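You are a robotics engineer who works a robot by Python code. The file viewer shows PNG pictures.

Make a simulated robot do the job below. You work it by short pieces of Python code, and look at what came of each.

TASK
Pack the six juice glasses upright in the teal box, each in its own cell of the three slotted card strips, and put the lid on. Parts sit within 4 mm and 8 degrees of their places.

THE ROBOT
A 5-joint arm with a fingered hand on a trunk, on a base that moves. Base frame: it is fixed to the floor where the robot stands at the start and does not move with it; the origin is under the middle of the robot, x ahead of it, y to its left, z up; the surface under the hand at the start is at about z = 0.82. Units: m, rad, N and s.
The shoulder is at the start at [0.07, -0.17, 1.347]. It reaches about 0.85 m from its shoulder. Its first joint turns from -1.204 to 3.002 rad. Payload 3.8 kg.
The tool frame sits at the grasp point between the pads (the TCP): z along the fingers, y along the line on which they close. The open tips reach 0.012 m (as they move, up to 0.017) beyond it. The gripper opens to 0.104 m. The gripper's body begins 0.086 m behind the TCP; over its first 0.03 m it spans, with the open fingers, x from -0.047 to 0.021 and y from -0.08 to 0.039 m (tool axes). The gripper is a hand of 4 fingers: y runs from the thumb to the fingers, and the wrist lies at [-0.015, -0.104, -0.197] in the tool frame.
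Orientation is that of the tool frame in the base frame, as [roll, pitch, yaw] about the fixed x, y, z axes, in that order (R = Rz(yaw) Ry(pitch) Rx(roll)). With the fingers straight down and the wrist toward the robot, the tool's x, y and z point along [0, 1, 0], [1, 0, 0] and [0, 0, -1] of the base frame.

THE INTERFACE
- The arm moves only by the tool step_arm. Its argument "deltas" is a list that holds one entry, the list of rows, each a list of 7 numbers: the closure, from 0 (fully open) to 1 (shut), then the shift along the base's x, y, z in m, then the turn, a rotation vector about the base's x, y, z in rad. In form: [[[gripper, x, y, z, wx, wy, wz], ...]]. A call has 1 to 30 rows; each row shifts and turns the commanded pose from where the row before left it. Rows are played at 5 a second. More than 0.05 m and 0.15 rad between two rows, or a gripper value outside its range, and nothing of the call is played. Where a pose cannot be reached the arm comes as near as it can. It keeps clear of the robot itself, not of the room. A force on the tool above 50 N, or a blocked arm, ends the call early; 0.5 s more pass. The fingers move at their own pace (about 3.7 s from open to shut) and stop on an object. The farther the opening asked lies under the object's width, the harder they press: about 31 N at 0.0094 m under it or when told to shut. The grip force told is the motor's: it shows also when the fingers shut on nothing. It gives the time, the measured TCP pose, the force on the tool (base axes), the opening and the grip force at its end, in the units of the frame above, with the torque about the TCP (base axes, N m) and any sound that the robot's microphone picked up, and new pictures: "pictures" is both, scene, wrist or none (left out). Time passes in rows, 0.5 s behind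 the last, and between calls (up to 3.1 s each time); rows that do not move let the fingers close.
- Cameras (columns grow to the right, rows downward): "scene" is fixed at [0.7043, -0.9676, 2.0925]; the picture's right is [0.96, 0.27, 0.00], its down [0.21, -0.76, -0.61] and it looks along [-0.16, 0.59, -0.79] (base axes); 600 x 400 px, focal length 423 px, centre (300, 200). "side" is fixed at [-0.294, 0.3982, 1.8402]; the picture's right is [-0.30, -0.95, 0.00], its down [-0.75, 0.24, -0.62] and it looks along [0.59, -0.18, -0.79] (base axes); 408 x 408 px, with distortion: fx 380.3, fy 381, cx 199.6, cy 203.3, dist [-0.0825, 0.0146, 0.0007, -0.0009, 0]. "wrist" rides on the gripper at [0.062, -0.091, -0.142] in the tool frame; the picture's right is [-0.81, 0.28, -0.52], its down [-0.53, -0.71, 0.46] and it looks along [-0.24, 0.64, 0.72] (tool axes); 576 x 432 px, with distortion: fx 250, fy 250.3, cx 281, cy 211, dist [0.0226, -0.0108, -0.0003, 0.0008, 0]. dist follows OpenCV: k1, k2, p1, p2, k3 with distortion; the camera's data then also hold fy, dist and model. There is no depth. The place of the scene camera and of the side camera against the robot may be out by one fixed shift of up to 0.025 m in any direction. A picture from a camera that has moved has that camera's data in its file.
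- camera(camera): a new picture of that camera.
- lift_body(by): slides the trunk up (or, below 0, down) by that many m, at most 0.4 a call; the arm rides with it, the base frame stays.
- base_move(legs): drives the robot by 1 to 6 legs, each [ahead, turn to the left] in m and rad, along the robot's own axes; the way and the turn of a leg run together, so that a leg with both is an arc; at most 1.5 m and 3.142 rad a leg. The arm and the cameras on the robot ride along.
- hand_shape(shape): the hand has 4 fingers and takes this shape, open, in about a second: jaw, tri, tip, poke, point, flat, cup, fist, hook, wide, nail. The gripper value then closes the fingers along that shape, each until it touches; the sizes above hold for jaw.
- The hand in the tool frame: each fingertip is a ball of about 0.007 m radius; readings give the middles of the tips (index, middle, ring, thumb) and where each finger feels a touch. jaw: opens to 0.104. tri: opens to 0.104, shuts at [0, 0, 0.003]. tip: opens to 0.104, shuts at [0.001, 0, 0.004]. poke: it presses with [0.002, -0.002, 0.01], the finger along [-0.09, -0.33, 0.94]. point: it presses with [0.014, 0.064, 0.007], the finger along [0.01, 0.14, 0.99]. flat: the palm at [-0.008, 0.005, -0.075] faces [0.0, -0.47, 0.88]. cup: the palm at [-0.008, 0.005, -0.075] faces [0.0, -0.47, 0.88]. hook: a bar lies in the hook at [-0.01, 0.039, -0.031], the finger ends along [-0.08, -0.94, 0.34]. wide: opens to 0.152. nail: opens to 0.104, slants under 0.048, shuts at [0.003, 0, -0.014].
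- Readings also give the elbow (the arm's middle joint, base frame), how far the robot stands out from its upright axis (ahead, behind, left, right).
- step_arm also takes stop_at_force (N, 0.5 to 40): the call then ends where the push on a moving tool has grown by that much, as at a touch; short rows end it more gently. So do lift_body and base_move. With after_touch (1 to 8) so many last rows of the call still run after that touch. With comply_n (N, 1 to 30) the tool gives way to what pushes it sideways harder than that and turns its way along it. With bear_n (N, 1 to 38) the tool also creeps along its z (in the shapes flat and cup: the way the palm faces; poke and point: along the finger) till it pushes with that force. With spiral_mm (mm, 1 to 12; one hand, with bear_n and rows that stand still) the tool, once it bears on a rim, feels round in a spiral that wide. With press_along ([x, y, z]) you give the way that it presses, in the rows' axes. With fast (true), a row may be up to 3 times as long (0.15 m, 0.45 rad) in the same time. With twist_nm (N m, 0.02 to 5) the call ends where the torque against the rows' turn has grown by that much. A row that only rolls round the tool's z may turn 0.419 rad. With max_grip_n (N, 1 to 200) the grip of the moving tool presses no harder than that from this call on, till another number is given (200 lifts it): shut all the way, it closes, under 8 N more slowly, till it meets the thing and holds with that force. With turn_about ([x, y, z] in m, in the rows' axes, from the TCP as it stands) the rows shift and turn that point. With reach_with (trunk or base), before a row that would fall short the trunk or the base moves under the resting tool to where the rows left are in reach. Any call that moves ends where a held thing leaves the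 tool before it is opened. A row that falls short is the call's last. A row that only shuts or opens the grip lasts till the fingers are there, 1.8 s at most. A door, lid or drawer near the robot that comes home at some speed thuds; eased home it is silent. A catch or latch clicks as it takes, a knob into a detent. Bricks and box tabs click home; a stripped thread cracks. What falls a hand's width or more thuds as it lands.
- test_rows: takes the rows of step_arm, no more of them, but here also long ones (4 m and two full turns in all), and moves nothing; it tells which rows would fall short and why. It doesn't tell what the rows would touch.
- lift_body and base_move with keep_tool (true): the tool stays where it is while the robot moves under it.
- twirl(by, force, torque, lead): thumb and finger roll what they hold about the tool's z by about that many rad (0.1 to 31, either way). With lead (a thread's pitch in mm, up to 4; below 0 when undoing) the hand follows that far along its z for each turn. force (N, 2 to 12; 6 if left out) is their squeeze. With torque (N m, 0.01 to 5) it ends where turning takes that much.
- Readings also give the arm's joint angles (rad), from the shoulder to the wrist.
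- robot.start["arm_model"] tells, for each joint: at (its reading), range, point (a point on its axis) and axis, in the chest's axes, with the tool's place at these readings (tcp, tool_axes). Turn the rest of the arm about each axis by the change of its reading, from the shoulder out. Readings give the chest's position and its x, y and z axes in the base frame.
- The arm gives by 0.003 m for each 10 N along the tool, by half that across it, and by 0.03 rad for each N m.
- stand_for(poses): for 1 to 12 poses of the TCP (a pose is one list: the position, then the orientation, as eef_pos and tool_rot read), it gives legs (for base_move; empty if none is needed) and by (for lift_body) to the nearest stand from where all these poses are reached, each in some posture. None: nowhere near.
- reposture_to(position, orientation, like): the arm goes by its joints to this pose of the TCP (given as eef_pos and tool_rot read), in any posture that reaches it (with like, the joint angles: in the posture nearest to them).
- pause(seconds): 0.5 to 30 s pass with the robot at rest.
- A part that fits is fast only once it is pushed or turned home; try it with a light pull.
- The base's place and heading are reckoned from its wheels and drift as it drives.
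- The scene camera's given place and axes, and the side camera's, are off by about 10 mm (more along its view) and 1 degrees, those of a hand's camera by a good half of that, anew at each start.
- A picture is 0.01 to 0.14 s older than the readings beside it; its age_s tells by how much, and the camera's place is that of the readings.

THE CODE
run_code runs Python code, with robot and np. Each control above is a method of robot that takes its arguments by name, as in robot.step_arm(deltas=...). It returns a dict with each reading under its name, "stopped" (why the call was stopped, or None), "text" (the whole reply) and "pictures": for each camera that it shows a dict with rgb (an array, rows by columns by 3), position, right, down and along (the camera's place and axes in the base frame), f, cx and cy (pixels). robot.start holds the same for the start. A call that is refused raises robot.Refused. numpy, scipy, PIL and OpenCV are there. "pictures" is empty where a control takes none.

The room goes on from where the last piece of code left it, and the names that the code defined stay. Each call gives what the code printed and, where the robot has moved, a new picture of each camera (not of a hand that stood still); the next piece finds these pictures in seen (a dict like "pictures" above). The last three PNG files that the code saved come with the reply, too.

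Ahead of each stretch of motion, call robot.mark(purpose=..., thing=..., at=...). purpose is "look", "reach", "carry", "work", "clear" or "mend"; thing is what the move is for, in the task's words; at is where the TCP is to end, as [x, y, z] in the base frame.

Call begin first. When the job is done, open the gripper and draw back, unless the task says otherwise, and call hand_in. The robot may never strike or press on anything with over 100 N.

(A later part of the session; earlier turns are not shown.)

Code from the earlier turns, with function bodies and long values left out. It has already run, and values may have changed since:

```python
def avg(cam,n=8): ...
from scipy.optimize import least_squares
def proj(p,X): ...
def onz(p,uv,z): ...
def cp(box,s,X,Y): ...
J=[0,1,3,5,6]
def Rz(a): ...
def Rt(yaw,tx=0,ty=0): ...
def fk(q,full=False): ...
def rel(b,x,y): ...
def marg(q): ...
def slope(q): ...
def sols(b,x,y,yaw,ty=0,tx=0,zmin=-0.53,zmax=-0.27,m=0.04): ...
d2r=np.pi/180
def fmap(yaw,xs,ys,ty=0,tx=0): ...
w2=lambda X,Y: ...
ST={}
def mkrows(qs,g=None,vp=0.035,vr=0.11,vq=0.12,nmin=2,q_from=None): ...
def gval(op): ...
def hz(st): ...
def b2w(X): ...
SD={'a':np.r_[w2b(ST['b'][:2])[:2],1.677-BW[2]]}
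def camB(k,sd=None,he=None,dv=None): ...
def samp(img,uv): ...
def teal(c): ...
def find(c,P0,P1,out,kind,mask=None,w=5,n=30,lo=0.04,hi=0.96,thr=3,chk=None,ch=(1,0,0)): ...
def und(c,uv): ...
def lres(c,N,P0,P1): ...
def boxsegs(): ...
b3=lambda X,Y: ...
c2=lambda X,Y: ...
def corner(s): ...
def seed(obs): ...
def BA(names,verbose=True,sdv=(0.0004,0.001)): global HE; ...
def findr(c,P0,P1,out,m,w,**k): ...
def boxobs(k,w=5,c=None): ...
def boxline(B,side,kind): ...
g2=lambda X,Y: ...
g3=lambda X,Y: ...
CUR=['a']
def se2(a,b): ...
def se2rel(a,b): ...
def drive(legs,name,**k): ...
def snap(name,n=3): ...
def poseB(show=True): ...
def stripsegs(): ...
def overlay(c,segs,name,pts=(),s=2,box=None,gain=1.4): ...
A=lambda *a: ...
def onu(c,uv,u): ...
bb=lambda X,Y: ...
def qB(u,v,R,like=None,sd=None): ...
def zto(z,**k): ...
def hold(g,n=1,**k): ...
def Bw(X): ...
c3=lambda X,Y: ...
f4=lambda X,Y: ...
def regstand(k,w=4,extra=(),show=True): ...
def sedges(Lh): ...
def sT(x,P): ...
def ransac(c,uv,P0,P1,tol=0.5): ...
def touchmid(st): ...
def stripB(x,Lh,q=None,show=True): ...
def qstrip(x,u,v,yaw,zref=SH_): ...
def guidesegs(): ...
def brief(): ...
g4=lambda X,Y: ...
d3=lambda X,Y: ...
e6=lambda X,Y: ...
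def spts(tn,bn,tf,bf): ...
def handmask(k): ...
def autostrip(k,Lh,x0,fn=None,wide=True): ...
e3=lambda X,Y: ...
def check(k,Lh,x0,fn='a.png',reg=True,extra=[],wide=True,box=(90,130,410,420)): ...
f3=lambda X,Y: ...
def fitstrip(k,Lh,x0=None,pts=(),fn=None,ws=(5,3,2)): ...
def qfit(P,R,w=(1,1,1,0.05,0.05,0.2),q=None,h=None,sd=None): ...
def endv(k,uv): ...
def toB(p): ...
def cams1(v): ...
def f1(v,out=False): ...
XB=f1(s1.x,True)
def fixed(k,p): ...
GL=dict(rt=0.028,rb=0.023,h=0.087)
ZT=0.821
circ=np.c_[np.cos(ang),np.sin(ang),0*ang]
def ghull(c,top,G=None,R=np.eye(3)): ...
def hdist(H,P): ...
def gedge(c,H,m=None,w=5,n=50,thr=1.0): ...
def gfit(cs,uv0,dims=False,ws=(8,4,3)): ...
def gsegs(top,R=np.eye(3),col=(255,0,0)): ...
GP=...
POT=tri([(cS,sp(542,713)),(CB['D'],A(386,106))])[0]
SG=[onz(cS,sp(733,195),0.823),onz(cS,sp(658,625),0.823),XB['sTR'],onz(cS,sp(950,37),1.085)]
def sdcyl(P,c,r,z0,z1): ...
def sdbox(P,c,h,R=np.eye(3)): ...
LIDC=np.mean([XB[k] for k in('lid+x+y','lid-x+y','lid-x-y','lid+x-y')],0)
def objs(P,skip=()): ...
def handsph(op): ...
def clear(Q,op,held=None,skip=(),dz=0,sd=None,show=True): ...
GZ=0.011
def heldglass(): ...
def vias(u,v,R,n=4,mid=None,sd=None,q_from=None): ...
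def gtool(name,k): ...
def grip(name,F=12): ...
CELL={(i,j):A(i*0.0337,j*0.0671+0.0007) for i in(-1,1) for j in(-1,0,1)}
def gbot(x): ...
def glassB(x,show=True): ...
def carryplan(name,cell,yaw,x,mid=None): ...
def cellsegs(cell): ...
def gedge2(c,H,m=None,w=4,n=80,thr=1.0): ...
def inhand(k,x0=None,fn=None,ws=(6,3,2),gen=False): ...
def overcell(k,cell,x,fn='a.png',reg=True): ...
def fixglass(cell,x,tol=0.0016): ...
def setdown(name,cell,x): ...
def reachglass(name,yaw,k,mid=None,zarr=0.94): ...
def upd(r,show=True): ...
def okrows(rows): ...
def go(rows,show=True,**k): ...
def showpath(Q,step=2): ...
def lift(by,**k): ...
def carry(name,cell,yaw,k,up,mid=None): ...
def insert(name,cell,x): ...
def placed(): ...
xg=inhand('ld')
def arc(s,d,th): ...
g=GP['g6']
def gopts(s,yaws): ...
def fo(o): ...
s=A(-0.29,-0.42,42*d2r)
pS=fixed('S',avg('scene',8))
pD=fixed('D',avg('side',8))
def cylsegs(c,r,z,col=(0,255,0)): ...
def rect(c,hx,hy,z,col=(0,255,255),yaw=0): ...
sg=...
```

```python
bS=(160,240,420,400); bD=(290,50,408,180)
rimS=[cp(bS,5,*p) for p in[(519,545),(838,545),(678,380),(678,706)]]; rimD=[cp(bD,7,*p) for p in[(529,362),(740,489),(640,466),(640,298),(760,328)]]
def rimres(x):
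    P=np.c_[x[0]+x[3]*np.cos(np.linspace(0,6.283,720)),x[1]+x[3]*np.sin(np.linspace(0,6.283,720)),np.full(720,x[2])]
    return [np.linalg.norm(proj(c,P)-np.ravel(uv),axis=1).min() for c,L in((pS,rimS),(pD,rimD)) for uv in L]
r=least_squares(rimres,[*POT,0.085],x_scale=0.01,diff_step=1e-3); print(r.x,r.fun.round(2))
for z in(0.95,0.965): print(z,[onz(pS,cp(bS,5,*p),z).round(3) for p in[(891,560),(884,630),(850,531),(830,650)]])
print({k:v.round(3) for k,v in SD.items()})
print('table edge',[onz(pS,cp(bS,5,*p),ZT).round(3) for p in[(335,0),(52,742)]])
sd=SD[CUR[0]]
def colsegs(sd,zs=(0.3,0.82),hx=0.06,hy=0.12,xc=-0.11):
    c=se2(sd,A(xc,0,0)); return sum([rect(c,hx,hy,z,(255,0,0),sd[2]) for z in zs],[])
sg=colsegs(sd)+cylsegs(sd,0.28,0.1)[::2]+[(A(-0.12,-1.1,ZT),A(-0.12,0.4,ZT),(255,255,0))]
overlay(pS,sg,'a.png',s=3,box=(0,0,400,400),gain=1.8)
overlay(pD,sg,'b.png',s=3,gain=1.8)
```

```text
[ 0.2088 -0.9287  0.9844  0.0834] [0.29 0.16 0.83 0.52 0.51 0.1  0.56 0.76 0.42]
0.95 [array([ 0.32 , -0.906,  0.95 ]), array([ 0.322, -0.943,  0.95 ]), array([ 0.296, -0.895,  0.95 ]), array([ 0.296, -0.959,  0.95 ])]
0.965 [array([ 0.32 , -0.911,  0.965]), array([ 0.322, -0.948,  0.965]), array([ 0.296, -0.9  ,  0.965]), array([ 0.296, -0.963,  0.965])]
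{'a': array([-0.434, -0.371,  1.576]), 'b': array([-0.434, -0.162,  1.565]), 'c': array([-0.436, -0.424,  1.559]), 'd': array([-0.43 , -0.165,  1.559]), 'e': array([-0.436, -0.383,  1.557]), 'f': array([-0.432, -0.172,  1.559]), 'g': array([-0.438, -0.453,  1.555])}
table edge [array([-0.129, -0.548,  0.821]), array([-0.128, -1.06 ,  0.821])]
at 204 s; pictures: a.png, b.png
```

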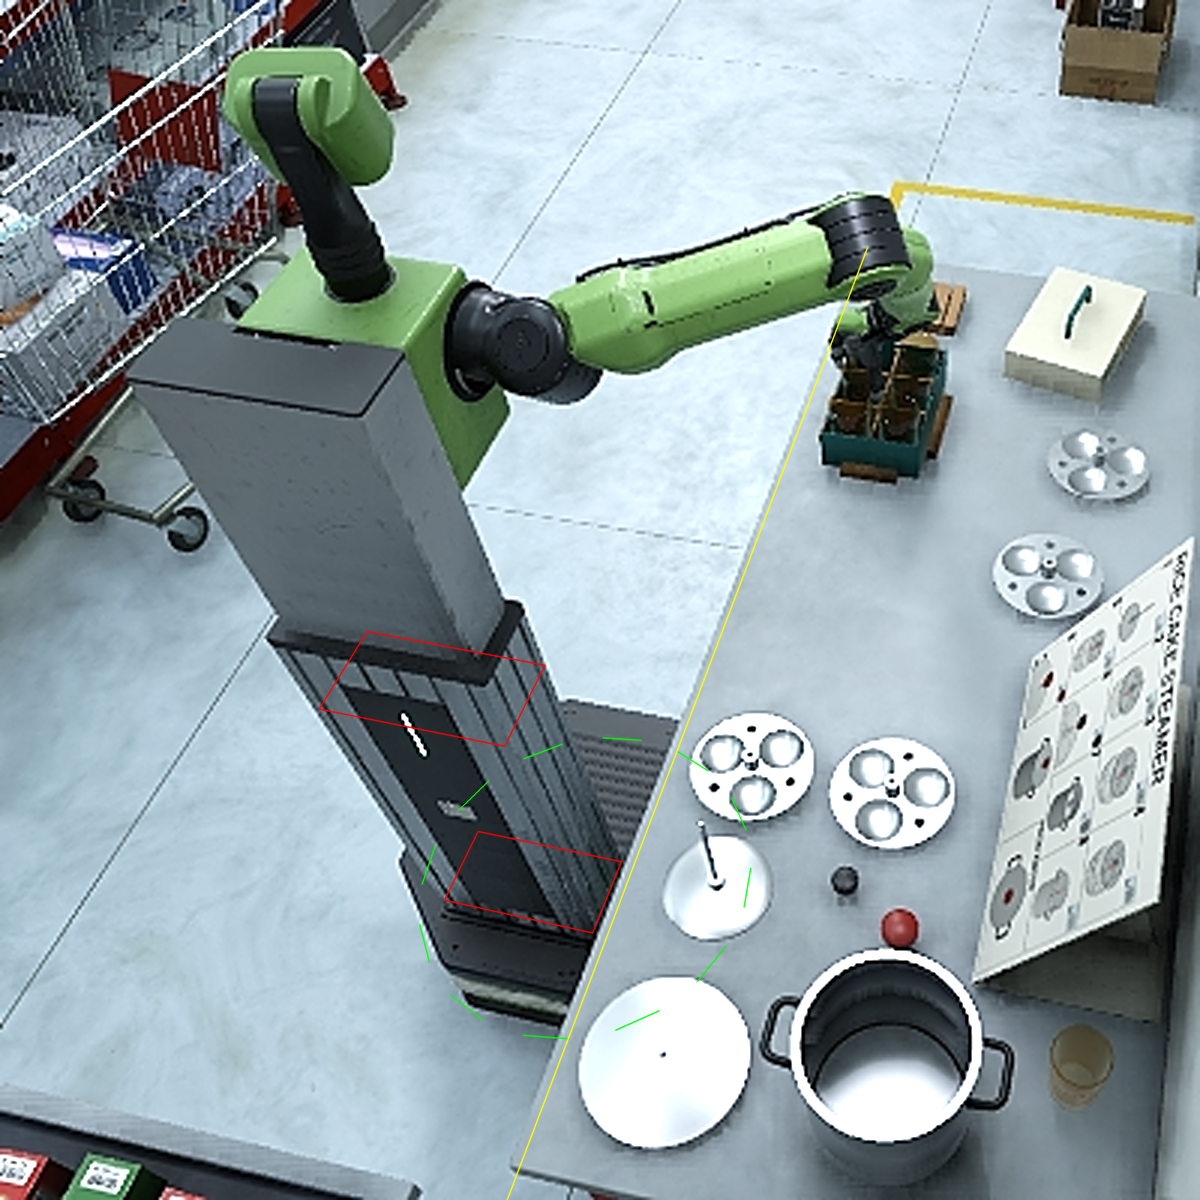

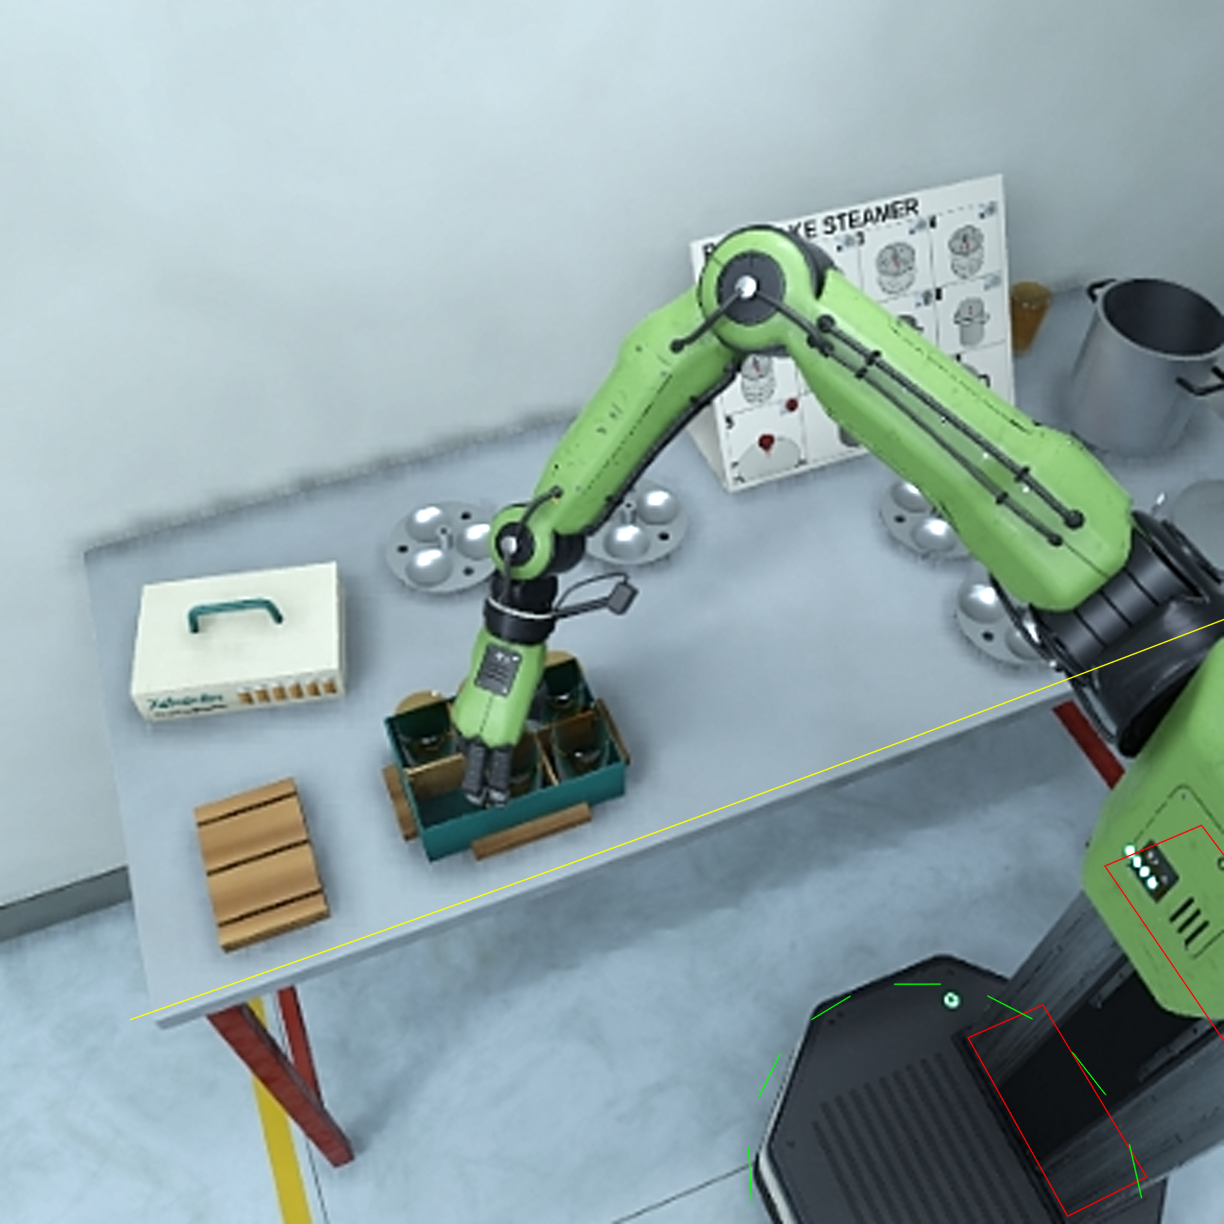

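```python
POT=A(0.2088,-0.9287,0.985)
def legpath(s,legs,n=8):
    out=[s]
    for d,th in legs:
        s0_=out[-1]; out+=[arc(s0_,d*f,th*f) for f in np.linspace(0,1,n+1)[1:]]
    return np.array(out)
legs=[[-0.21,0],[0,-0.93],[0.168,0]]
S=legpath(SD[CUR[0]],legs); print(S[-1],np.degrees(S[-1][2]),rel(S[-1],*g[:2]))
for up in (0.16,0.2,0.24):
    print('up',up); clear([ST['q']]*len(S),0.068,dz=up,sd=S)
    for yw in (45,55):
        qs=vias(*g[:2],Rt(yw*d2r),sd=S[-1],mid=(-0.03,-0.01)); rows,Q=mkrows(qs); print(yw,len(rows),fk(qs[-1])[0][2]+hz(ST)+up,slope(qs[-1]),min(map(marg,Q))); clear(Q,0.08,dz=up,sd=S[-1])
for yw in (35,45,55,65):
    q=qB(*g[:2],Rt(yw*d2r),sd=S[-1]); 
    for z in (0.96,0.93,0.8975): print(yw,z,end=' '); clear([q],0.08,skip=('g6',),dz=z-fk(q)[0][2]-hz(ST),sd=S[-1])
```

```text
[-0.3054 -0.5642  0.6252] 35.82070395125397 (np.float64(0.37229179663945544), np.float64(-0.6561520469196113))
up 0.16
clearance [('sign', (0.0648, 24, 3)), ('pot', (0.1096, 16, 6)), ('wall', (0.118, 24, 15))]
45 13 1.0307791308518761 1.482230001584264 0.2142482911976885
clearance [('sign', (-0.0101, 7, 4)), ('pot', (0.022, 10, 6)), ('wall', (0.0261, 13, 5))]
55 14 1.05936669221668 1.8176833785860107 0.20692083666984984
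clearance [('sign', (-0.0111, 10, 5)), ('pot', (0.0327, 9, 6)), ('wall', (0.0336, 14, 5))]
up 0.2
clearance [('sign', (0.0851, 24, 3)), ('wall', (0.118, 24, 15)), ('pot', (0.137, 16, 6))]
45 13 1.0707791308518761 1.482230001584264 0.2142482911976885
clearance [('sign', (-0.0067, 9, 4)), ('wall', (0.0261, 13, 5)), ('pot', (0.0435, 8, 6))]
55 14 1.09936669221668 1.8176833785860107 0.20692083666984984
clearance [('sign', (0.0042, 10, 4)), ('wall', (0.0336, 14, 5)), ('pot', (0.0535, 8, 6))]
up 0.24
clearance [('sign', (0.1054, 24, 3)), ('wall', (0.118, 24, 15)), ('pot', (0.1692, 16, 6))]
45 13 1.1107791308518762 1.482230001584264 0.2142482911976885
clearance [('sign', (0.0101, 10, 4)), ('wall', (0.0261, 13, 5)), ('pot', (0.0757, 8, 6))]
55 14 1.1393666922166799 1.8176833785860107 0.20692083666984984
clearance [('sign', (0.0241, 11, 4)), ('wall', (0.0336, 14, 5)), ('pot', (0.0864, 8, 6))]
35 0.96 clearance [('pot', (0.0039, 0, 7)), ('wall', (0.0201, 0, 5)), ('sign', (0.04, 0, 11))]
35 0.93 clearance [('pot', (0.0012, 0, 8)), ('wall', (0.0201, 0, 5)), ('sign', (0.0422, 0, 11))]
35 0.8975 clearance [('pot', (0.0093, 0, 9)), ('wall', (0.0201, 0, 5)), ('sign', (0.0478, 0, 11))]
45 0.96 clearance [('pot', (0.0096, 0, 7)), ('wall', (0.0261, 0, 5)), ('sign', (0.0362, 0, 11))]
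45 0.93 clearance [('pot', (0.0065, 0, 8)), ('wall', (0.0261, 0, 5)), ('sign', (0.0384, 0, 11))]
45 0.8975 clearance [('pot', (0.012, 0, 9)), ('wall', (0.0261, 0, 5)), ('sign', (0.0441, 0, 11))]
55 0.96 clearance [('pot', (0.0166, 0, 7)), ('sign', (0.0325, 0, 11)), ('wall', (0.0336, 0, 5))]
55 0.93 clearance [('pot', (0.013, 0, 8)), ('wall', (0.0336, 0, 5)), ('sign', (0.0346, 0, 11))]
55 0.8975 clearance [('pot', (0.0154, 0, 9)), ('wall', (0.0336, 0, 5)), ('sign', (0.0403, 0, 11))]
65 0.96 clearance [('pot', (0.0245, 0, 7)), ('sign', (0.0266, 0, 2)), ('wall', (0.037, 0, 11))]
65 0.93 clearance [('pot', (0.0204, 0, 8)), ('sign', (0.031, 0, 11)), ('wall', (0.037, 0, 11))]
65 0.8975 clearance [('pot', (0.0195, 0, 9)), ('sign', (0.0365, 0, 11)), ('wall', (0.037, 0, 11))]
at 204 s; pictures: none, as the robot has not moved
```

```python
print('side panel',onz(pS,cp(bS,5,1133,502),ZT))
lift(0.22); snap('ma')
robot.mark(purpose='reach',thing='sixth juice glass',at=Bw([*g[:2],0.8975]))
r=drive(legs,'h'); print(r['stopped']); brief(); snap('mb'); poseB()
pS=fixed('S',avg('scene',4)); pD=fixed('D',avg('side',4))
sg=gsegs(g+[0,0,GL['h']])[::2]+cylsegs(POT,0.0834,POT[2])[::2]+[(SG[i],SG[(i+1)%4],(255,0,255)) for i in range(4)]
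overlay(camB('mb'),sg,'a.png',s=2)
overlay(camB('ma'),boxsegs()+placed(),'b.png',s=2)
```

```text
side panel [ 0.4583 -0.7958  0.821 ]
t 206.7 op 0.0682 F 0.0 force [0.5, -0.1, -0.4] tips [0.0091, 0.04, 0.0036] [-0.0096, 0.0415, 0.0037] [0.0001, -0.0421, 0.0027] None
clock: 212.2 | eef_pos: [0.6572, -0.3045, 1.1185] | tool_rot: [-3.139, 0.004, 3.047] | force: [0.2, 0.1, -0.2] | wrist_torque: [-0.03, 0.01, -0.04] | opening: 0.0683 | finger_force: 0.0 | fingertips: [[0.0091, 0.04, 0.0036], [-0.0096, 0.0415, 0.0037], [-0.0245, -0.0067, -0.0559], [0.0001, -0.0421, 0.0027]] | joint angles: [-0.843, 2.037, 0.0, 1.646, 0.0, 0.422, 1.407] | trunk travel left (down, up): [-0.9, 0.04] | robot x, y, heading: [0.0468, -0.2849, 0.685]
odo [-0.1111 -0.1324 -0.967 ] stand [-0.3077 -0.5658  0.5882]
None
t 212.2 op 0.0683 F 0.0 force [0.2, 0.1, -0.2] tips [0.0091, 0.04, 0.0036] [-0.0096, 0.0415, 0.0037] [0.0001, -0.0421, 0.0027] None
B: TCP [ 0.2939 -0.6402  1.1195] yaw 79.16 tilt x,y [ 0.03 -0.29] offs [ 0.0005 -0.0008 -0.001 ] [-0.002   0.0012 -0.0008]
at 212 s; pictures: scene, wrist, side, a.png, b.png
```

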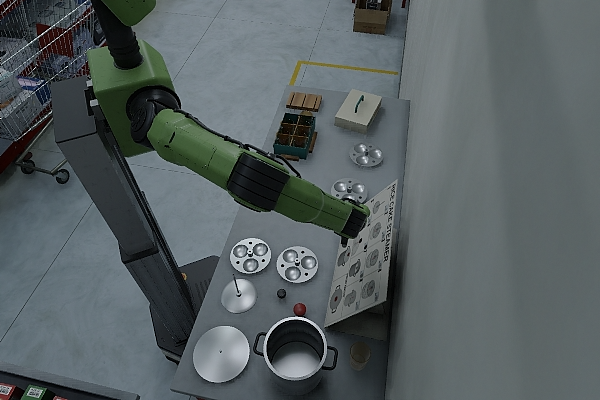

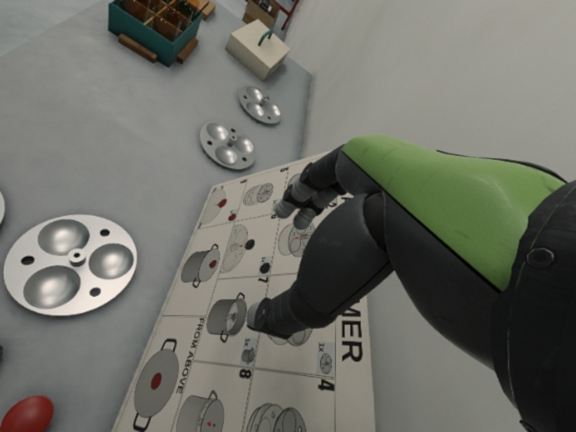

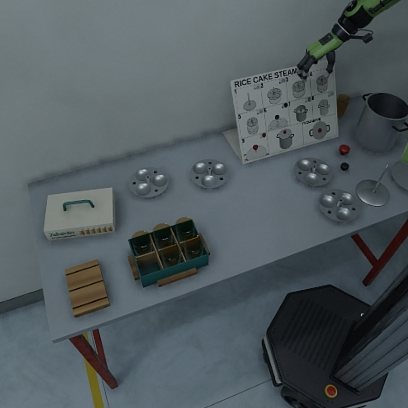

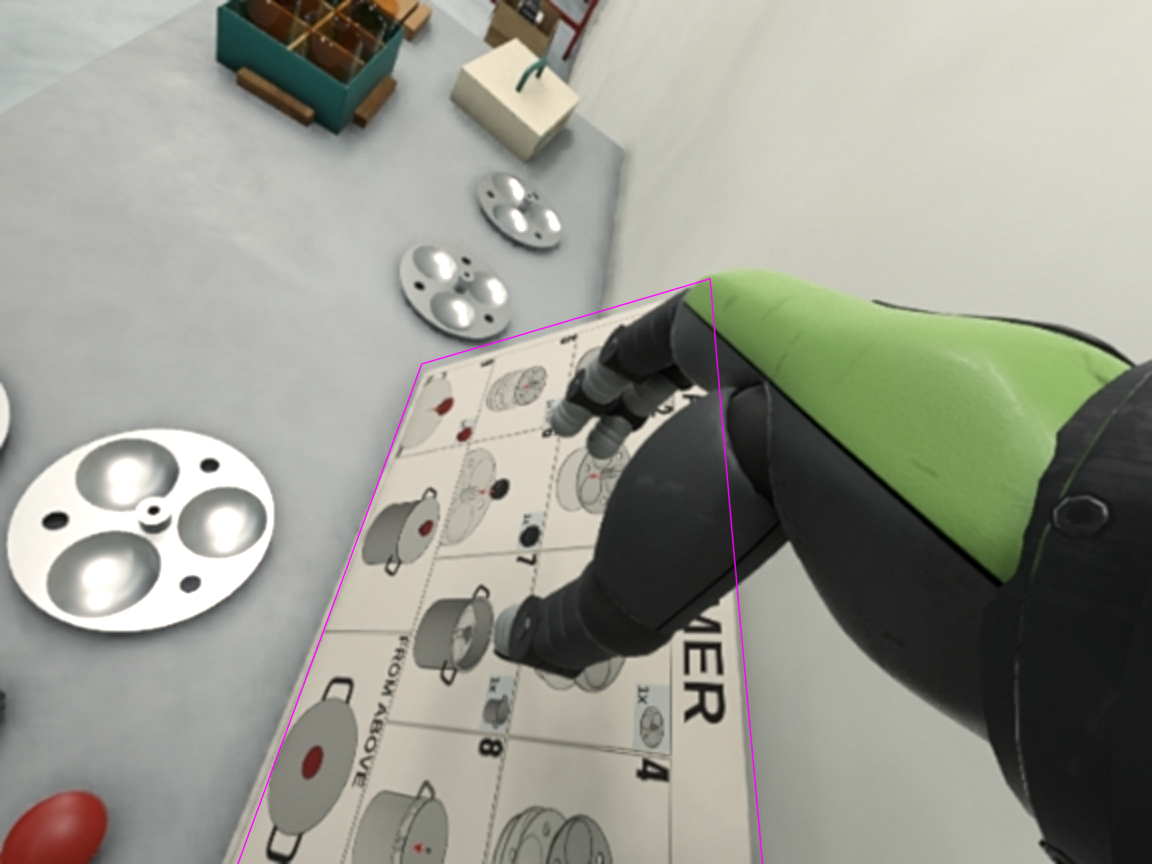

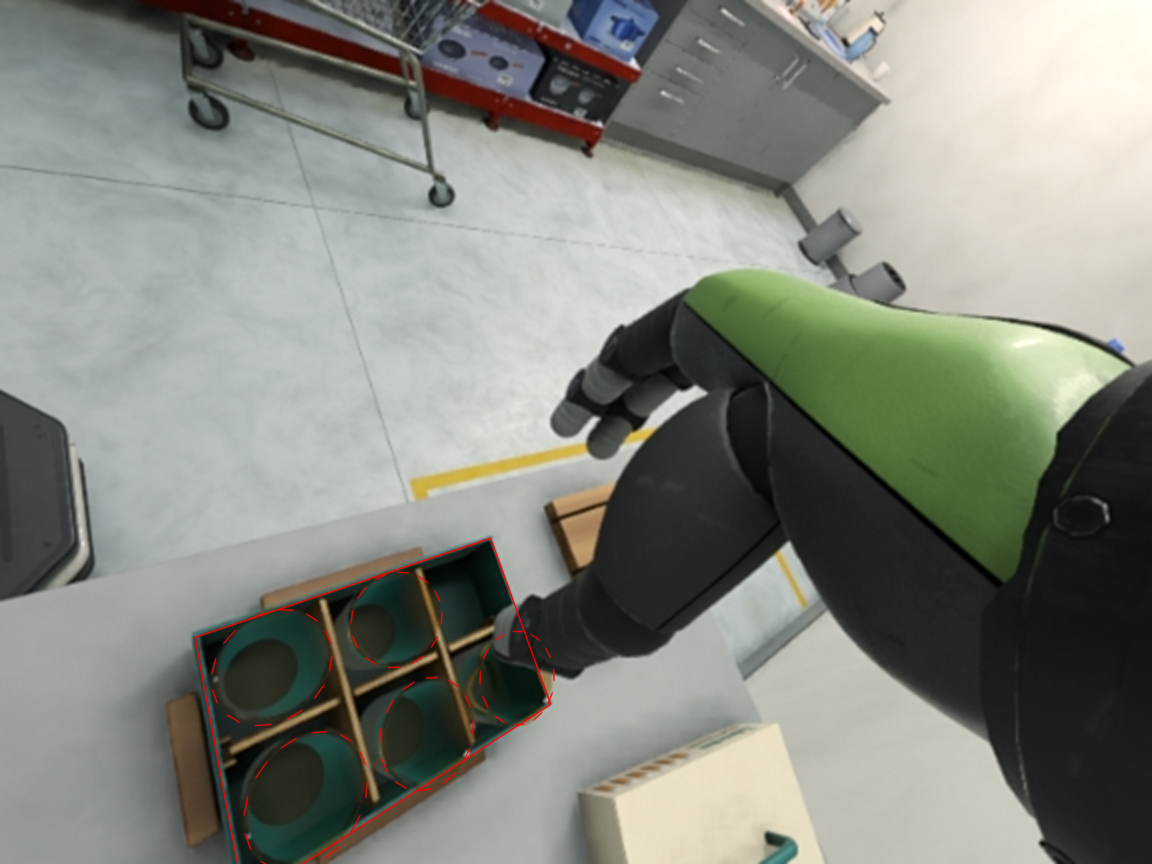

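```python
print({k:np.round(v,4) for k,v in XB.items()})
obs=[(corner((-1,-1)),w2(217,9)),(corner((1,-1)),w2(346,91)),(corner((1,1)),w2(404,27)),(SG[0],w2(424,371))]
tk=min(('tray1','tray2','tAp','tBp'),key=lambda k:np.linalg.norm(proj(camB('mb'),XB[k])[0]-w2(154,511))); obs.append((XB[tk],w2(154,511))); print(tk)
r=least_squares(lambda x:np.concatenate([proj(camB('mb',x),X)[0]-uv for X,uv in obs]),SD['h'],x_scale=0.01); print(SD['h'],r.x,r.fun.round(1)); SD['h']=r.x
_objs0=objs
def objs(P,skip=()):
    o=_objs0(P,skip)
    if 'sign' not in skip:   # solid wedge with side panels
        n=A(-(1.085-0.823),0,0.418-0.265); n/=np.linalg.norm(n)
        d=np.c_[(P-A(0.265,0,0.823))@n,-0.798-P[:,1],P[:,1]+0.373,P[:,2]-1.085]
        o['wedge']=np.where((d>0).any(1),np.hypot(np.maximum(np.maximum(d[:,0],d[:,3]),0),np.maximum(np.maximum(d[:,1],d[:,2]),0)),d.max(1))
    return o
for mid in[(-0.04,-0.02),(-0.05,-0.03),(-0.06,-0.04)]:
    qs=vias(*g[:2],Rt(60*d2r),mid=mid); rows,Q=mkrows(qs,gval(0.08)); print(mid,len(rows),fk(qs[-1])[0][2]+hz(ST),slope(qs[-1]),min(map(marg,Q))); clear(Q,0.08)
for z in (1.05,1.0,0.96,0.93,0.8975): print(z,end=' '); clear([qs[-1]],0.08,skip=('g6',),dz=z-fk(qs[-1])[0][2]-hz(ST))
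```

```text
{'box+x+y': array([0.0664, 0.1016, 0.8817]), 'box-x+y': array([-0.0669,  0.1009,  0.8819]), 'box-x-y': array([-0.0679, -0.1023,  0.8822]), 'box+x-y': array([ 0.0681, -0.1007,  0.8802]), 'boxb-x-y': array([-0.0691, -0.1004,  0.8216]), 'lid+x+y': array([0.3367, 0.3058, 0.8738]), 'lid-x+y': array([0.1969, 0.3386, 0.8726]), 'lid-x-y': array([0.1489, 0.1308, 0.8715]), 'lid+x-y': array([0.2923, 0.0998, 0.8716]), 'lidb-x-y': array([0.1492, 0.132 , 0.8224]), 'h-y': array([0.2333, 0.1743, 0.8737]), 'h+y': array([0.2533, 0.2638, 0.873 ]), 'L+y': array([0.0406, 0.3516, 0.8784]), 'S1+y': array([-0.0142,  0.3195,  0.8777]), 'S1-y': array([-0.0146,  0.1925,  0.8797]), 'S2+y': array([-0.0693,  0.3205,  0.8765]), 'S2-y': array([-0.0699,  0.1935,  0.8779]), 'g1': array([ 0.1353, -0.1371,  0.9081]), 'g2': array([ 0.0565, -0.2309,  0.9077]), 'g4': array([-0.0396, -0.2786,  0.9083]), 'g5': array([ 0.218 , -0.4173,  0.9112]), 'g6': array([ 0.3805, -0.8784,  0.9078]), 'tray1': array([ 0.307 , -0.0289,  0.8549]), 'tray2': array([ 0.2678, -0.2441,  0.8537]), 'signBL': array([ 0.2648, -0.3762,  0.829 ]), 't2a': array([ 0.2258, -0.2722,  0.8305]), 't2b': array([ 0.263 , -0.1939,  0.8304]), 't2c': array([ 0.313 , -0.2652,  0.83  ]), 'tAp': array([-0.0261, -0.5973,  0.8547]), 'tAa': array([-0.0405, -0.5491,  0.8304]), 'tAb': array([ 0.0224, -0.6083,  0.8301]), 'tBp': array([ 0.1386, -0.5974,  0.8538]), 'tBa': array([ 0.147 , -0.5482,  0.831 ]), 'tBb': array([ 0.177 , -0.6299,  0.8302]), 'tBc': array([ 0.0913, -0.6146,  0.8301]), 'sTR': array([ 0.4177, -0.799 ,  1.085 ]), 'r5': array([ 0.3086, -0.4762,  0.9007]), 'b6': array([ 0.3521, -0.5778,  0.976 ]), 'r9': array([ 0.2912, -0.4359,  0.8689]), 'b': array([ 0.3353, -0.5372,  0.9456]), 'r7': array([ 0.3052, -0.563 ,  0.8909])}
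tBp
[-0.3077 -0.5658  0.5882] [-0.3064 -0.5689  0.6068] [ 1.3 -0.4 -0.2 -0.4 -1.5  1.8 -1.3 -0.7  0.4  0.4]
(-0.04, -0.02) 14 1.1438427032193956 2.073608235519646 0.1962199665333063
clearance [('sign', (0.0278, 10, 4)), ('wedge', (0.0286, 10, 4)), ('wall', (0.0358, 14, 11))]
(-0.05, -0.03) 15 1.1438427032193956 2.073608235519646 0.18420783603526913
clearance [('sign', (0.0307, 11, 4)), ('wedge', (0.0321, 11, 4)), ('wall', (0.0358, 15, 11))]
(-0.06, -0.04) 16 1.1438427032193956 2.073608235519646 0.17205592683555437
clearance [('pot', (0.0325, 7, 6)), ('sign', (0.0351, 12, 4)), ('wall', (0.0358, 16, 11))]
1.05 clearance [('sign', (0.0182, 0, 5)), ('wedge', (0.0197, 0, 5)), ('wall', (0.0358, 0, 11))]
1.0 clearance [('sign', (0.0187, 0, 2)), ('wedge', (0.0193, 0, 2)), ('pot', (0.0347, 0, 6))]
0.96 clearance [('wedge', (0.0193, 0, 2)), ('pot', (0.0205, 0, 7)), ('sign', (0.0306, 0, 2))]
0.93 clearance [('pot', (0.0166, 0, 8)), ('wedge', (0.0193, 0, 2)), ('sign', (0.0327, 0, 11))]
0.8975 clearance [('pot', (0.0174, 0, 9)), ('wedge', (0.0193, 0, 2)), ('wall', (0.0358, 0, 11))]
at 212 s; pictures: none, as the robot has not moved
```

```python
qs=vias(*g[:2],Rt(60*d2r),mid=(-0.04,-0.02)); rows,Q=mkrows(qs,gval(0.08)); assert clear(Q,0.08)>0.02
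go(rows,False); brief(); print(ST['short']); snap('mc'); poseB()
overlay(camB('mc'),sg,'a.png',s=2)
```

```text
clearance [('sign', (0.0278, 10, 4)), ('wedge', (0.0286, 10, 4)), ('wall', (0.0358, 14, 11))]
z window -0.005 0.006
t 215.4 op 0.0812 F 0.1 force [-0.3, -0.5, 0.1] tips [0.008, 0.0468, 0.0042] [-0.0085, 0.0468, 0.0039] [0.0002, -0.048, 0.0025] None
False
B: TCP [ 0.3815 -0.8769  1.1448] yaw 60.00 tilt x,y [-0.17 -0.06] offs [ 0.0005 -0.0002 -0.001 ] [-0.0017  0.002  -0.0011]
at 215 s; pictures: scene, wrist, side, a.png
```

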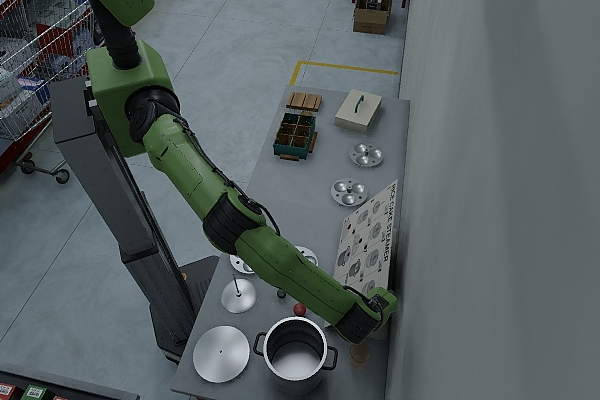

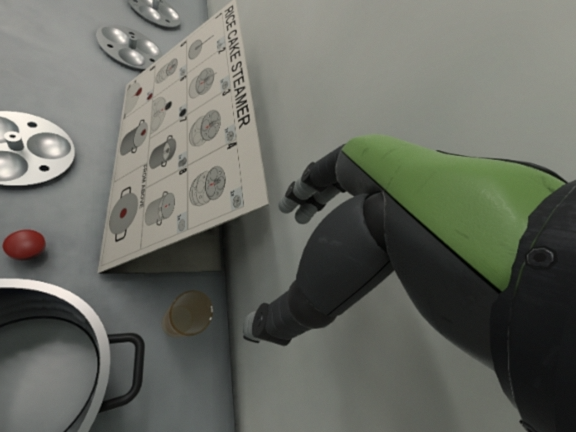

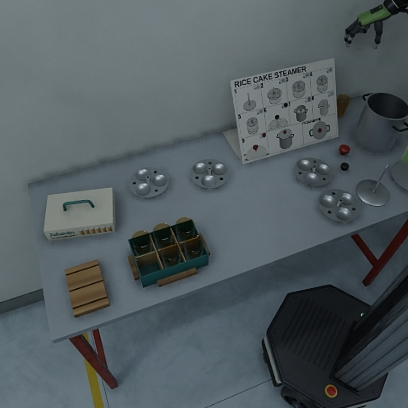

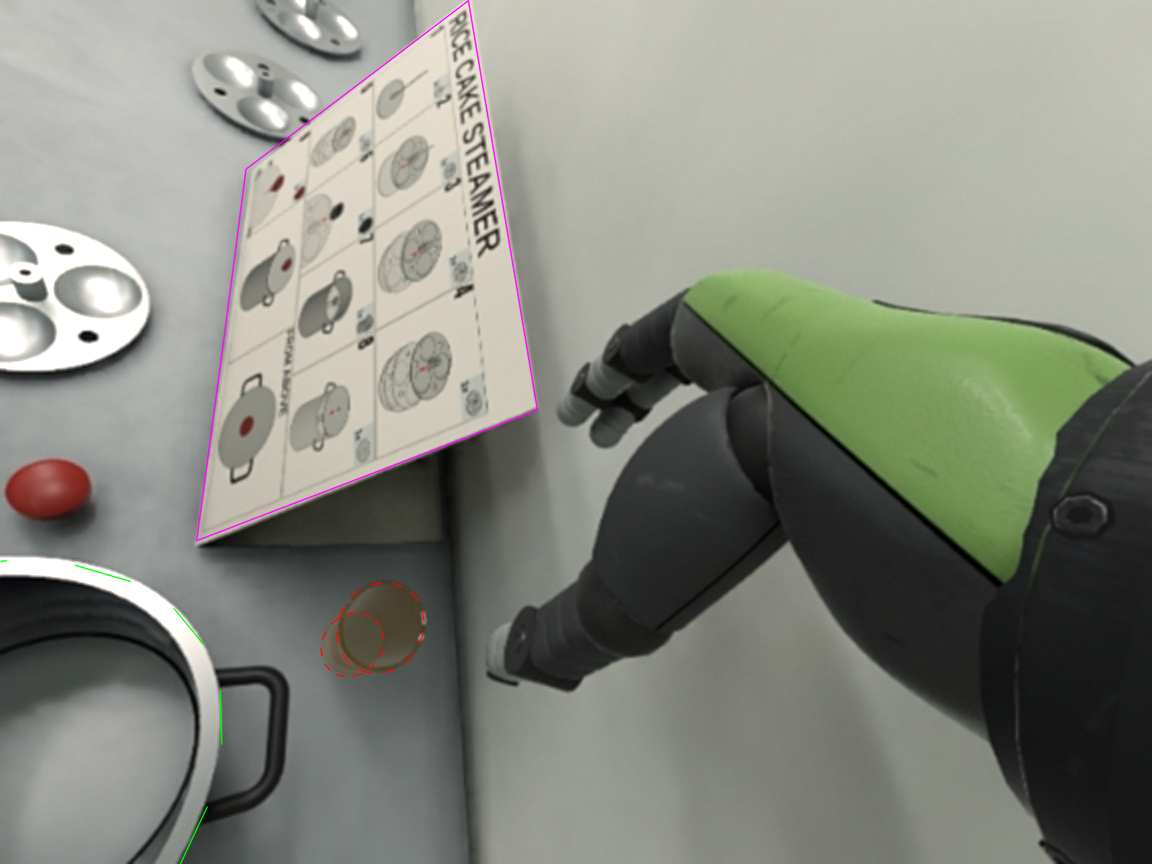

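```python
d,E=gtool('g6','mc'); assert np.abs(d[:2]).max()<0.006
dz=ZT+GL['h']-GZ-poseB(False)[0][2]; assert clear([ST['q']],0.08,dz=dz)>0.003
lift(dz); d,E=gtool('g6','md')
overlay(camB('md'),gsegs(GP['g6']+[0,0,GL['h']])[::2],'b.png',E[0],s=2,gain=1.5)
```

```text
glass [ 0.3821 -0.8772  0.029   0.0239  0.0875] [(50, np.float64(0.25))]
B: TCP [ 0.3815 -0.8769  1.1448] yaw 60.00 tilt x,y [-0.17 -0.06] offs [ 0.0005 -0.0002 -0.001 ] [-0.0017  0.002  -0.0011]
glass top in tool mm [ -0.4  -0.6 236.3]
clearance [('g6', (0.0109, 0, 6)), ('wedge', (0.0178, 0, 2)), ('pot', (0.0182, 0, 9))]
t 218.7 op 0.0812 F 0.0 force [-0.1, -0.7, -0.4] tips [0.008, 0.0468, 0.0042] [-0.0085, 0.0468, 0.0039] [0.0002, -0.048, 0.0025] None
glass [ 0.3815 -0.8775  0.029   0.0239  0.0875] [(14, np.float64(0.74))]
B: TCP [ 0.3805 -0.8768  0.8959] yaw 59.97 tilt x,y [-0.22  0.09] offs [ 0.0007  0.0006 -0.0001] [0.     0.0004 0.0012]
glass top in tool mm [ -1.2  -0.1 -12.6]
at 219 s; pictures: scene, wrist, side, b.png
```

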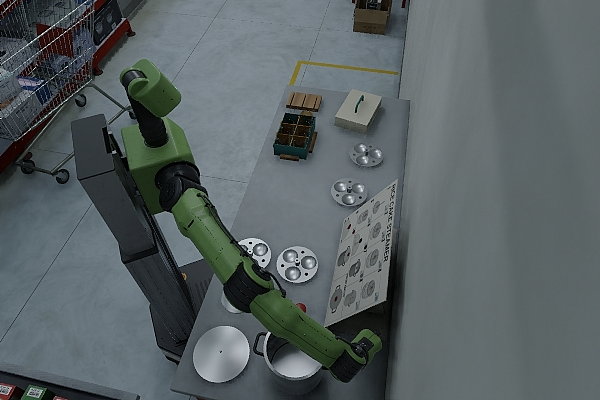

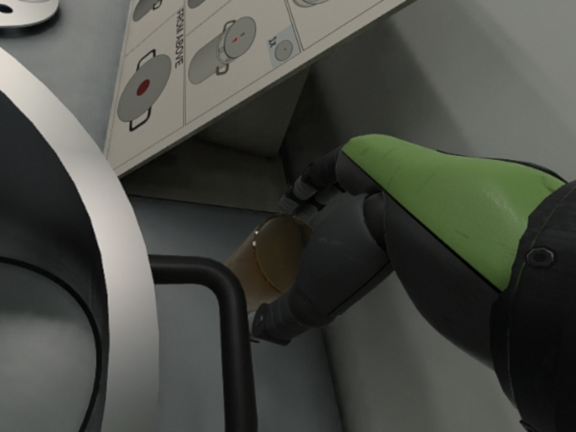

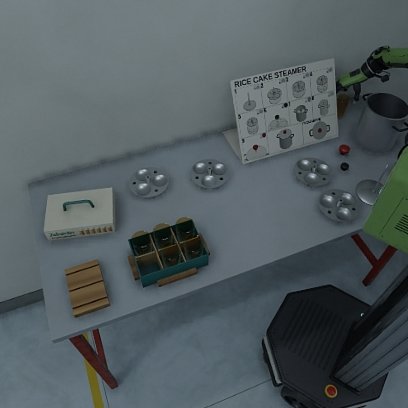

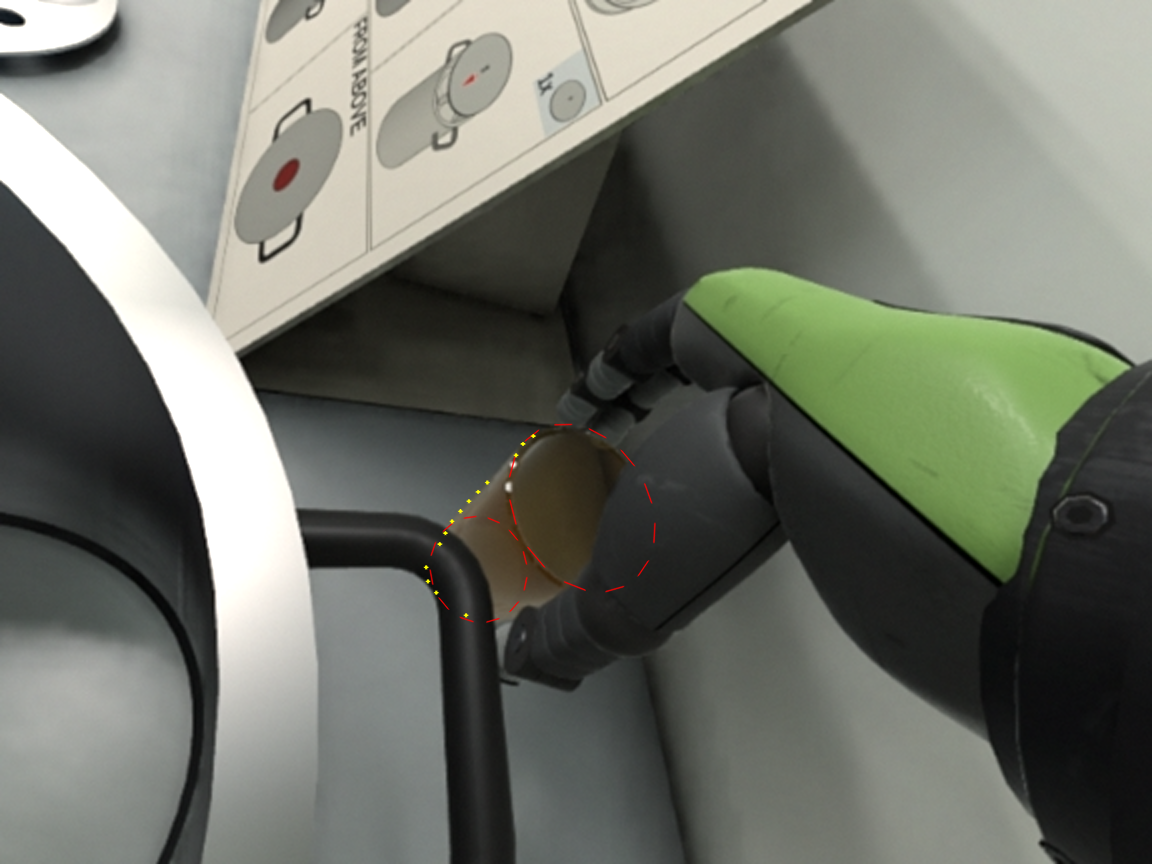

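```python
grip('g6'); brief()
fmap(45,np.arange(0.2,0.32,0.02),np.arange(-0.24,-0.34,-0.02))
print(xg)
```

```text
clock: 220.8 | eef_pos: [0.7571, -0.5423, 0.8969] | tool_rot: [3.14, -0.002, 2.693] | force: [-0.7, -0.4, 0.9] | mean force: [-0.06, 0.01, 0.38] | wrist_torque: [0.02, -0.01, 0.01] | opening: 0.0502 | finger_force: 11.6 | fingertips: [[0.0087, 0.0291, 0.0052], [-0.0091, 0.0311, 0.0044], [-0.0245, -0.0067, -0.0559], [0.0001, -0.0367, 0.0027]] | touch: [[0.0067, 0.0241, 0.004], [-0.0079, 0.0243, 0.0046], -, [0.0006, -0.0307, 0.0034]] | joint angles: [-0.911, 1.789, 0.0, 0.862, 0.0, 0.976, 1.438] | joints allow a turn about the tool's z of: [0.0, 0.0] | trunk travel left (down, up): [-0.652, 0.288] | robot x, y, heading: [0.0468, -0.285, 0.685]
t 220.8 op 0.0502 F 11.6 force [-0.7, -0.4, 0.9] tips [0.0087, 0.0291, 0.0052] [-0.0091, 0.0311, 0.0044] [0.0001, -0.0367, 0.0027] None
yaw 45           -0.24        -0.26        -0.28        -0.30        -0.32        -0.34
    0.20       --           --           --           --           --           --    
    0.22 A43/1.1/0.01 A44/0.9/0.01 A46/0.8/0.00       --           --           --    
    0.24 A42/1.1/0.05 A43/0.9/0.04 A45/0.8/0.03 A46/0.7/0.03 A47/0.6/0.03 A48/0.6/0.02
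    0.26 A40/1.1/0.09 A42/1.0/0.08 A44/0.8/0.07 A45/0.8/0.06 A46/0.7/0.05 A47/0.6/0.05
    0.28 A39/1.1/0.13 A41/1.0/0.11 A43/0.9/0.10 A44/0.8/0.09 A45/0.7/0.08 A46/0.6/0.08
    0.30 A38/1.2/0.15 A40/1.0/0.15 A41/0.9/0.13 A43/0.8/0.12 A44/0.7/0.11 A44/0.7/0.10
[-0.0015 -0.0013 -0.0114 -0.0001 -0.0029]
at 221 s; pictures: scene, wrist, side
```

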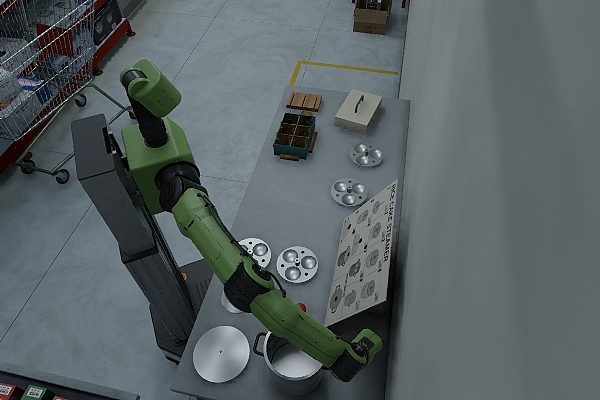

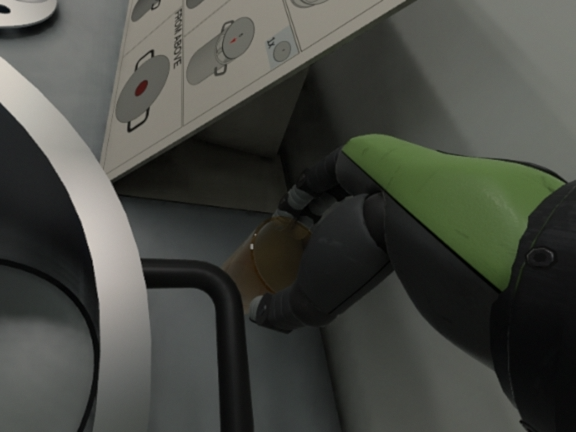

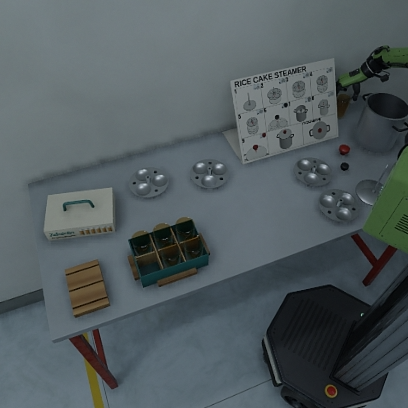

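```python
def ev(s):
    o=[]
    for (u,v),yw in((CELL[(-1,1)],135),(LIDC[:2],167.4)):
        c=[(z,q) for z,q in sols(s,u,v,yw*d2r,zmin=-0.55,zmax=-0.2,m=0.0) if q[0]<0.5]
        o+=[min(c,key=lambda t:t[0])[0],slope(min(c,key=lambda t:t[0])[1]),marg(min(c,key=lambda t:t[0])[1])] if c else [0,9,0]
    return np.array(o)
s0=SD['h']
for h in(88,90,92,94,96):
    for d in(0.36,0.37,0.38,0.39,0.40):
        s=arc(arc(s0,0,h*d2r-s0[2]),d,0); print(h,d,s.round(3),ev(s).round(2))
print('leg foot',onz(pD,(345/3,1162/3),0.0))
```

```text
88 0.36 [-0.294 -0.209  1.536] [-0.41  1.04  0.13 -0.21  4.05  0.21]
88 0.37 [-0.294 -0.199  1.536] [-0.41  1.03  0.11 -0.24  3.03  0.18]
88 0.38 [-0.293 -0.189  1.536] [-0.42  1.02  0.09 -0.26  2.5   0.15]
88 0.39 [-0.293 -0.179  1.536] [-0.42  1.    0.07 -0.28  2.16  0.13]
88 0.4 [-0.292 -0.169  1.536] [-0.43  0.99  0.05 -0.3   1.92  0.11]
90 0.36 [-0.306 -0.209  1.571] [-0.43  0.91  0.1  -0.21  4.18  0.18]
90 0.37 [-0.306 -0.199  1.571] [-0.43  0.9   0.08 -0.24  3.15  0.15]
90 0.38 [-0.306 -0.189  1.571] [-0.44  0.88  0.06 -0.26  2.61  0.12]
90 0.39 [-0.306 -0.179  1.571] [-0.44  0.87  0.05 -0.28  2.26  0.1 ]
90 0.4 [-0.306 -0.169  1.571] [-0.45  0.85  0.03 -0.3   2.01  0.08]
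92 0.36 [-0.319 -0.209  1.606] [-0.45  0.8   0.08 -0.2   5.15  0.16]
92 0.37 [-0.319 -0.199  1.606] [-0.45  0.79  0.06 -0.23  3.63  0.13]
92 0.38 [-0.32  -0.189  1.606] [-0.46  0.77  0.05 -0.26  2.93  0.1 ]
92 0.39 [-0.32  -0.179  1.606] [-0.46  0.75  0.03 -0.28  2.51  0.08]
92 0.4 [-0.32  -0.169  1.606] [-0.47  0.74  0.02 -0.29  2.22  0.06]
94 0.36 [-0.332 -0.21   1.641] [-0.47  0.71  0.06  0.    9.    0.  ]
94 0.37 [-0.332 -0.2    1.641] [-0.47  0.69  0.05 -0.22  5.16  0.12]
94 0.38 [-0.333 -0.19   1.641] [-0.48  0.67  0.03 -0.24  3.75  0.09]
94 0.39 [-0.334 -0.18   1.641] [-0.48  0.66  0.02 -0.26  3.07  0.07]
94 0.4 [-0.334 -0.17   1.641] [-0.48  0.64  0.01 -0.28  2.65  0.05]
96 0.36 [-0.344 -0.211  1.676] [-0.48  0.63  0.05  0.    9.    0.  ]
96 0.37 [-0.345 -0.201  1.676] [-0.49  0.61  0.04  0.    9.    0.  ]
96 0.38 [-0.346 -0.191  1.676] [-0.49  0.59  0.03 -0.2   7.74  0.09]
96 0.39 [-0.347 -0.181  1.676] [-0.5   0.57  0.01 -0.23  4.75  0.07]
96 0.4 [-0.348 -0.171  1.676] [-0.5   0.55  0.   -0.26  3.71  0.05]
leg foot [-0.0808  0.3426  0.    ]
at 221 s; pictures: none, as the robot has not moved
```

```python
R6=Rt(SD['h'][2]+45*d2r); P6=se2(SD['h'],A(0.25,-0.27,0))
for up in(0.25,0.28):
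  for mid in[(0,0),(0.02,-0.01),(0.04,0.0),(0.03,0.02),(0.05,0.03)]:
    rows,Q=mkrows(vias(*P6[:2],R6,mid=mid),vr=0.12); print(up,mid,len(rows),round(min(map(marg,Q)),3),end=' '); clear(Q,0.05,heldglass(),skip=('g6',),dz=up)
showpath(Q,2)
```

```text
0.25 (0, 0) 16 0.054 clearance [('sign', (0.0206, 5, 19)), ('wedge', (0.0229, 5, 19)), ('pot', (0.0264, 7, 6))]
0.25 (0.02, -0.01) 16 0.054 clearance [('sign', (0.0202, 5, 19)), ('wedge', (0.0222, 5, 19)), ('pot', (0.0304, 7, 6))]
0.25 (0.04, 0.0) 15 0.054 clearance [('sign', (0.0121, 4, 19)), ('wedge', (0.0142, 4, 19)), ('wall', (0.0347, 0, 11))]
0.25 (0.03, 0.02) 15 0.054 clearance [('sign', (0.0091, 4, 19)), ('wedge', (0.0109, 4, 19)), ('wall', (0.0347, 0, 11))]
0.25 (0.05, 0.03) 16 0.054 clearance [('sign', (0.0059, 4, 20)), ('wedge', (0.007, 4, 19)), ('wall', (0.0347, 0, 11))]
0.28 (0, 0) 16 0.054 clearance [('pot', (0.0338, 6, 24)), ('wall', (0.0347, 0, 11)), ('sign', (0.035, 5, 19))]
0.28 (0.02, -0.01) 16 0.054 clearance [('sign', (0.0343, 4, 19)), ('wall', (0.0347, 0, 11)), ('pot', (0.0367, 6, 24))]
0.28 (0.04, 0.0) 15 0.054 clearance [('sign', (0.0268, 4, 19)), ('wedge', (0.0283, 4, 19)), ('wall', (0.0347, 0, 11))]
0.28 (0.03, 0.02) 15 0.054 clearance [('sign', (0.0242, 4, 19)), ('wedge', (0.0255, 4, 19)), ('wall', (0.0347, 0, 11))]
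0.28 (0.05, 0.03) 16 0.054 clearance [('sign', (0.0186, 4, 20)), ('wedge', (0.0202, 4, 20)), ('wall', (0.0347, 0, 11))]
[ 0.757 -0.541  0.898] tilt 0.1 yaw 64.3 m 0.24
[ 0.746 -0.516  0.874] tilt 0.2 yaw 65.8 m 0.24
[ 0.716 -0.476  0.837] tilt 0.1 yaw 68.5 m 0.23
[ 0.677 -0.437  0.806] tilt 0.1 yaw 71.5 m 0.21
[ 0.627 -0.403  0.782] tilt 0.1 yaw 74.5 m 0.20
[ 0.57  -0.377  0.765] tilt 0.0 yaw 77.5 m 0.17
[ 0.51  -0.357  0.757] tilt 0.0 yaw 80.3 m 0.13
[ 0.448 -0.344  0.757] tilt 0.0 yaw 82.8 m 0.09
[ 0.412 -0.339  0.761] tilt 0.0 yaw 84.1 m 0.05
[ 0.412 -0.339  0.761] tilt 0.0 yaw 84.1 m 0.05
at 221 s; pictures: none, as the robot has not moved
```

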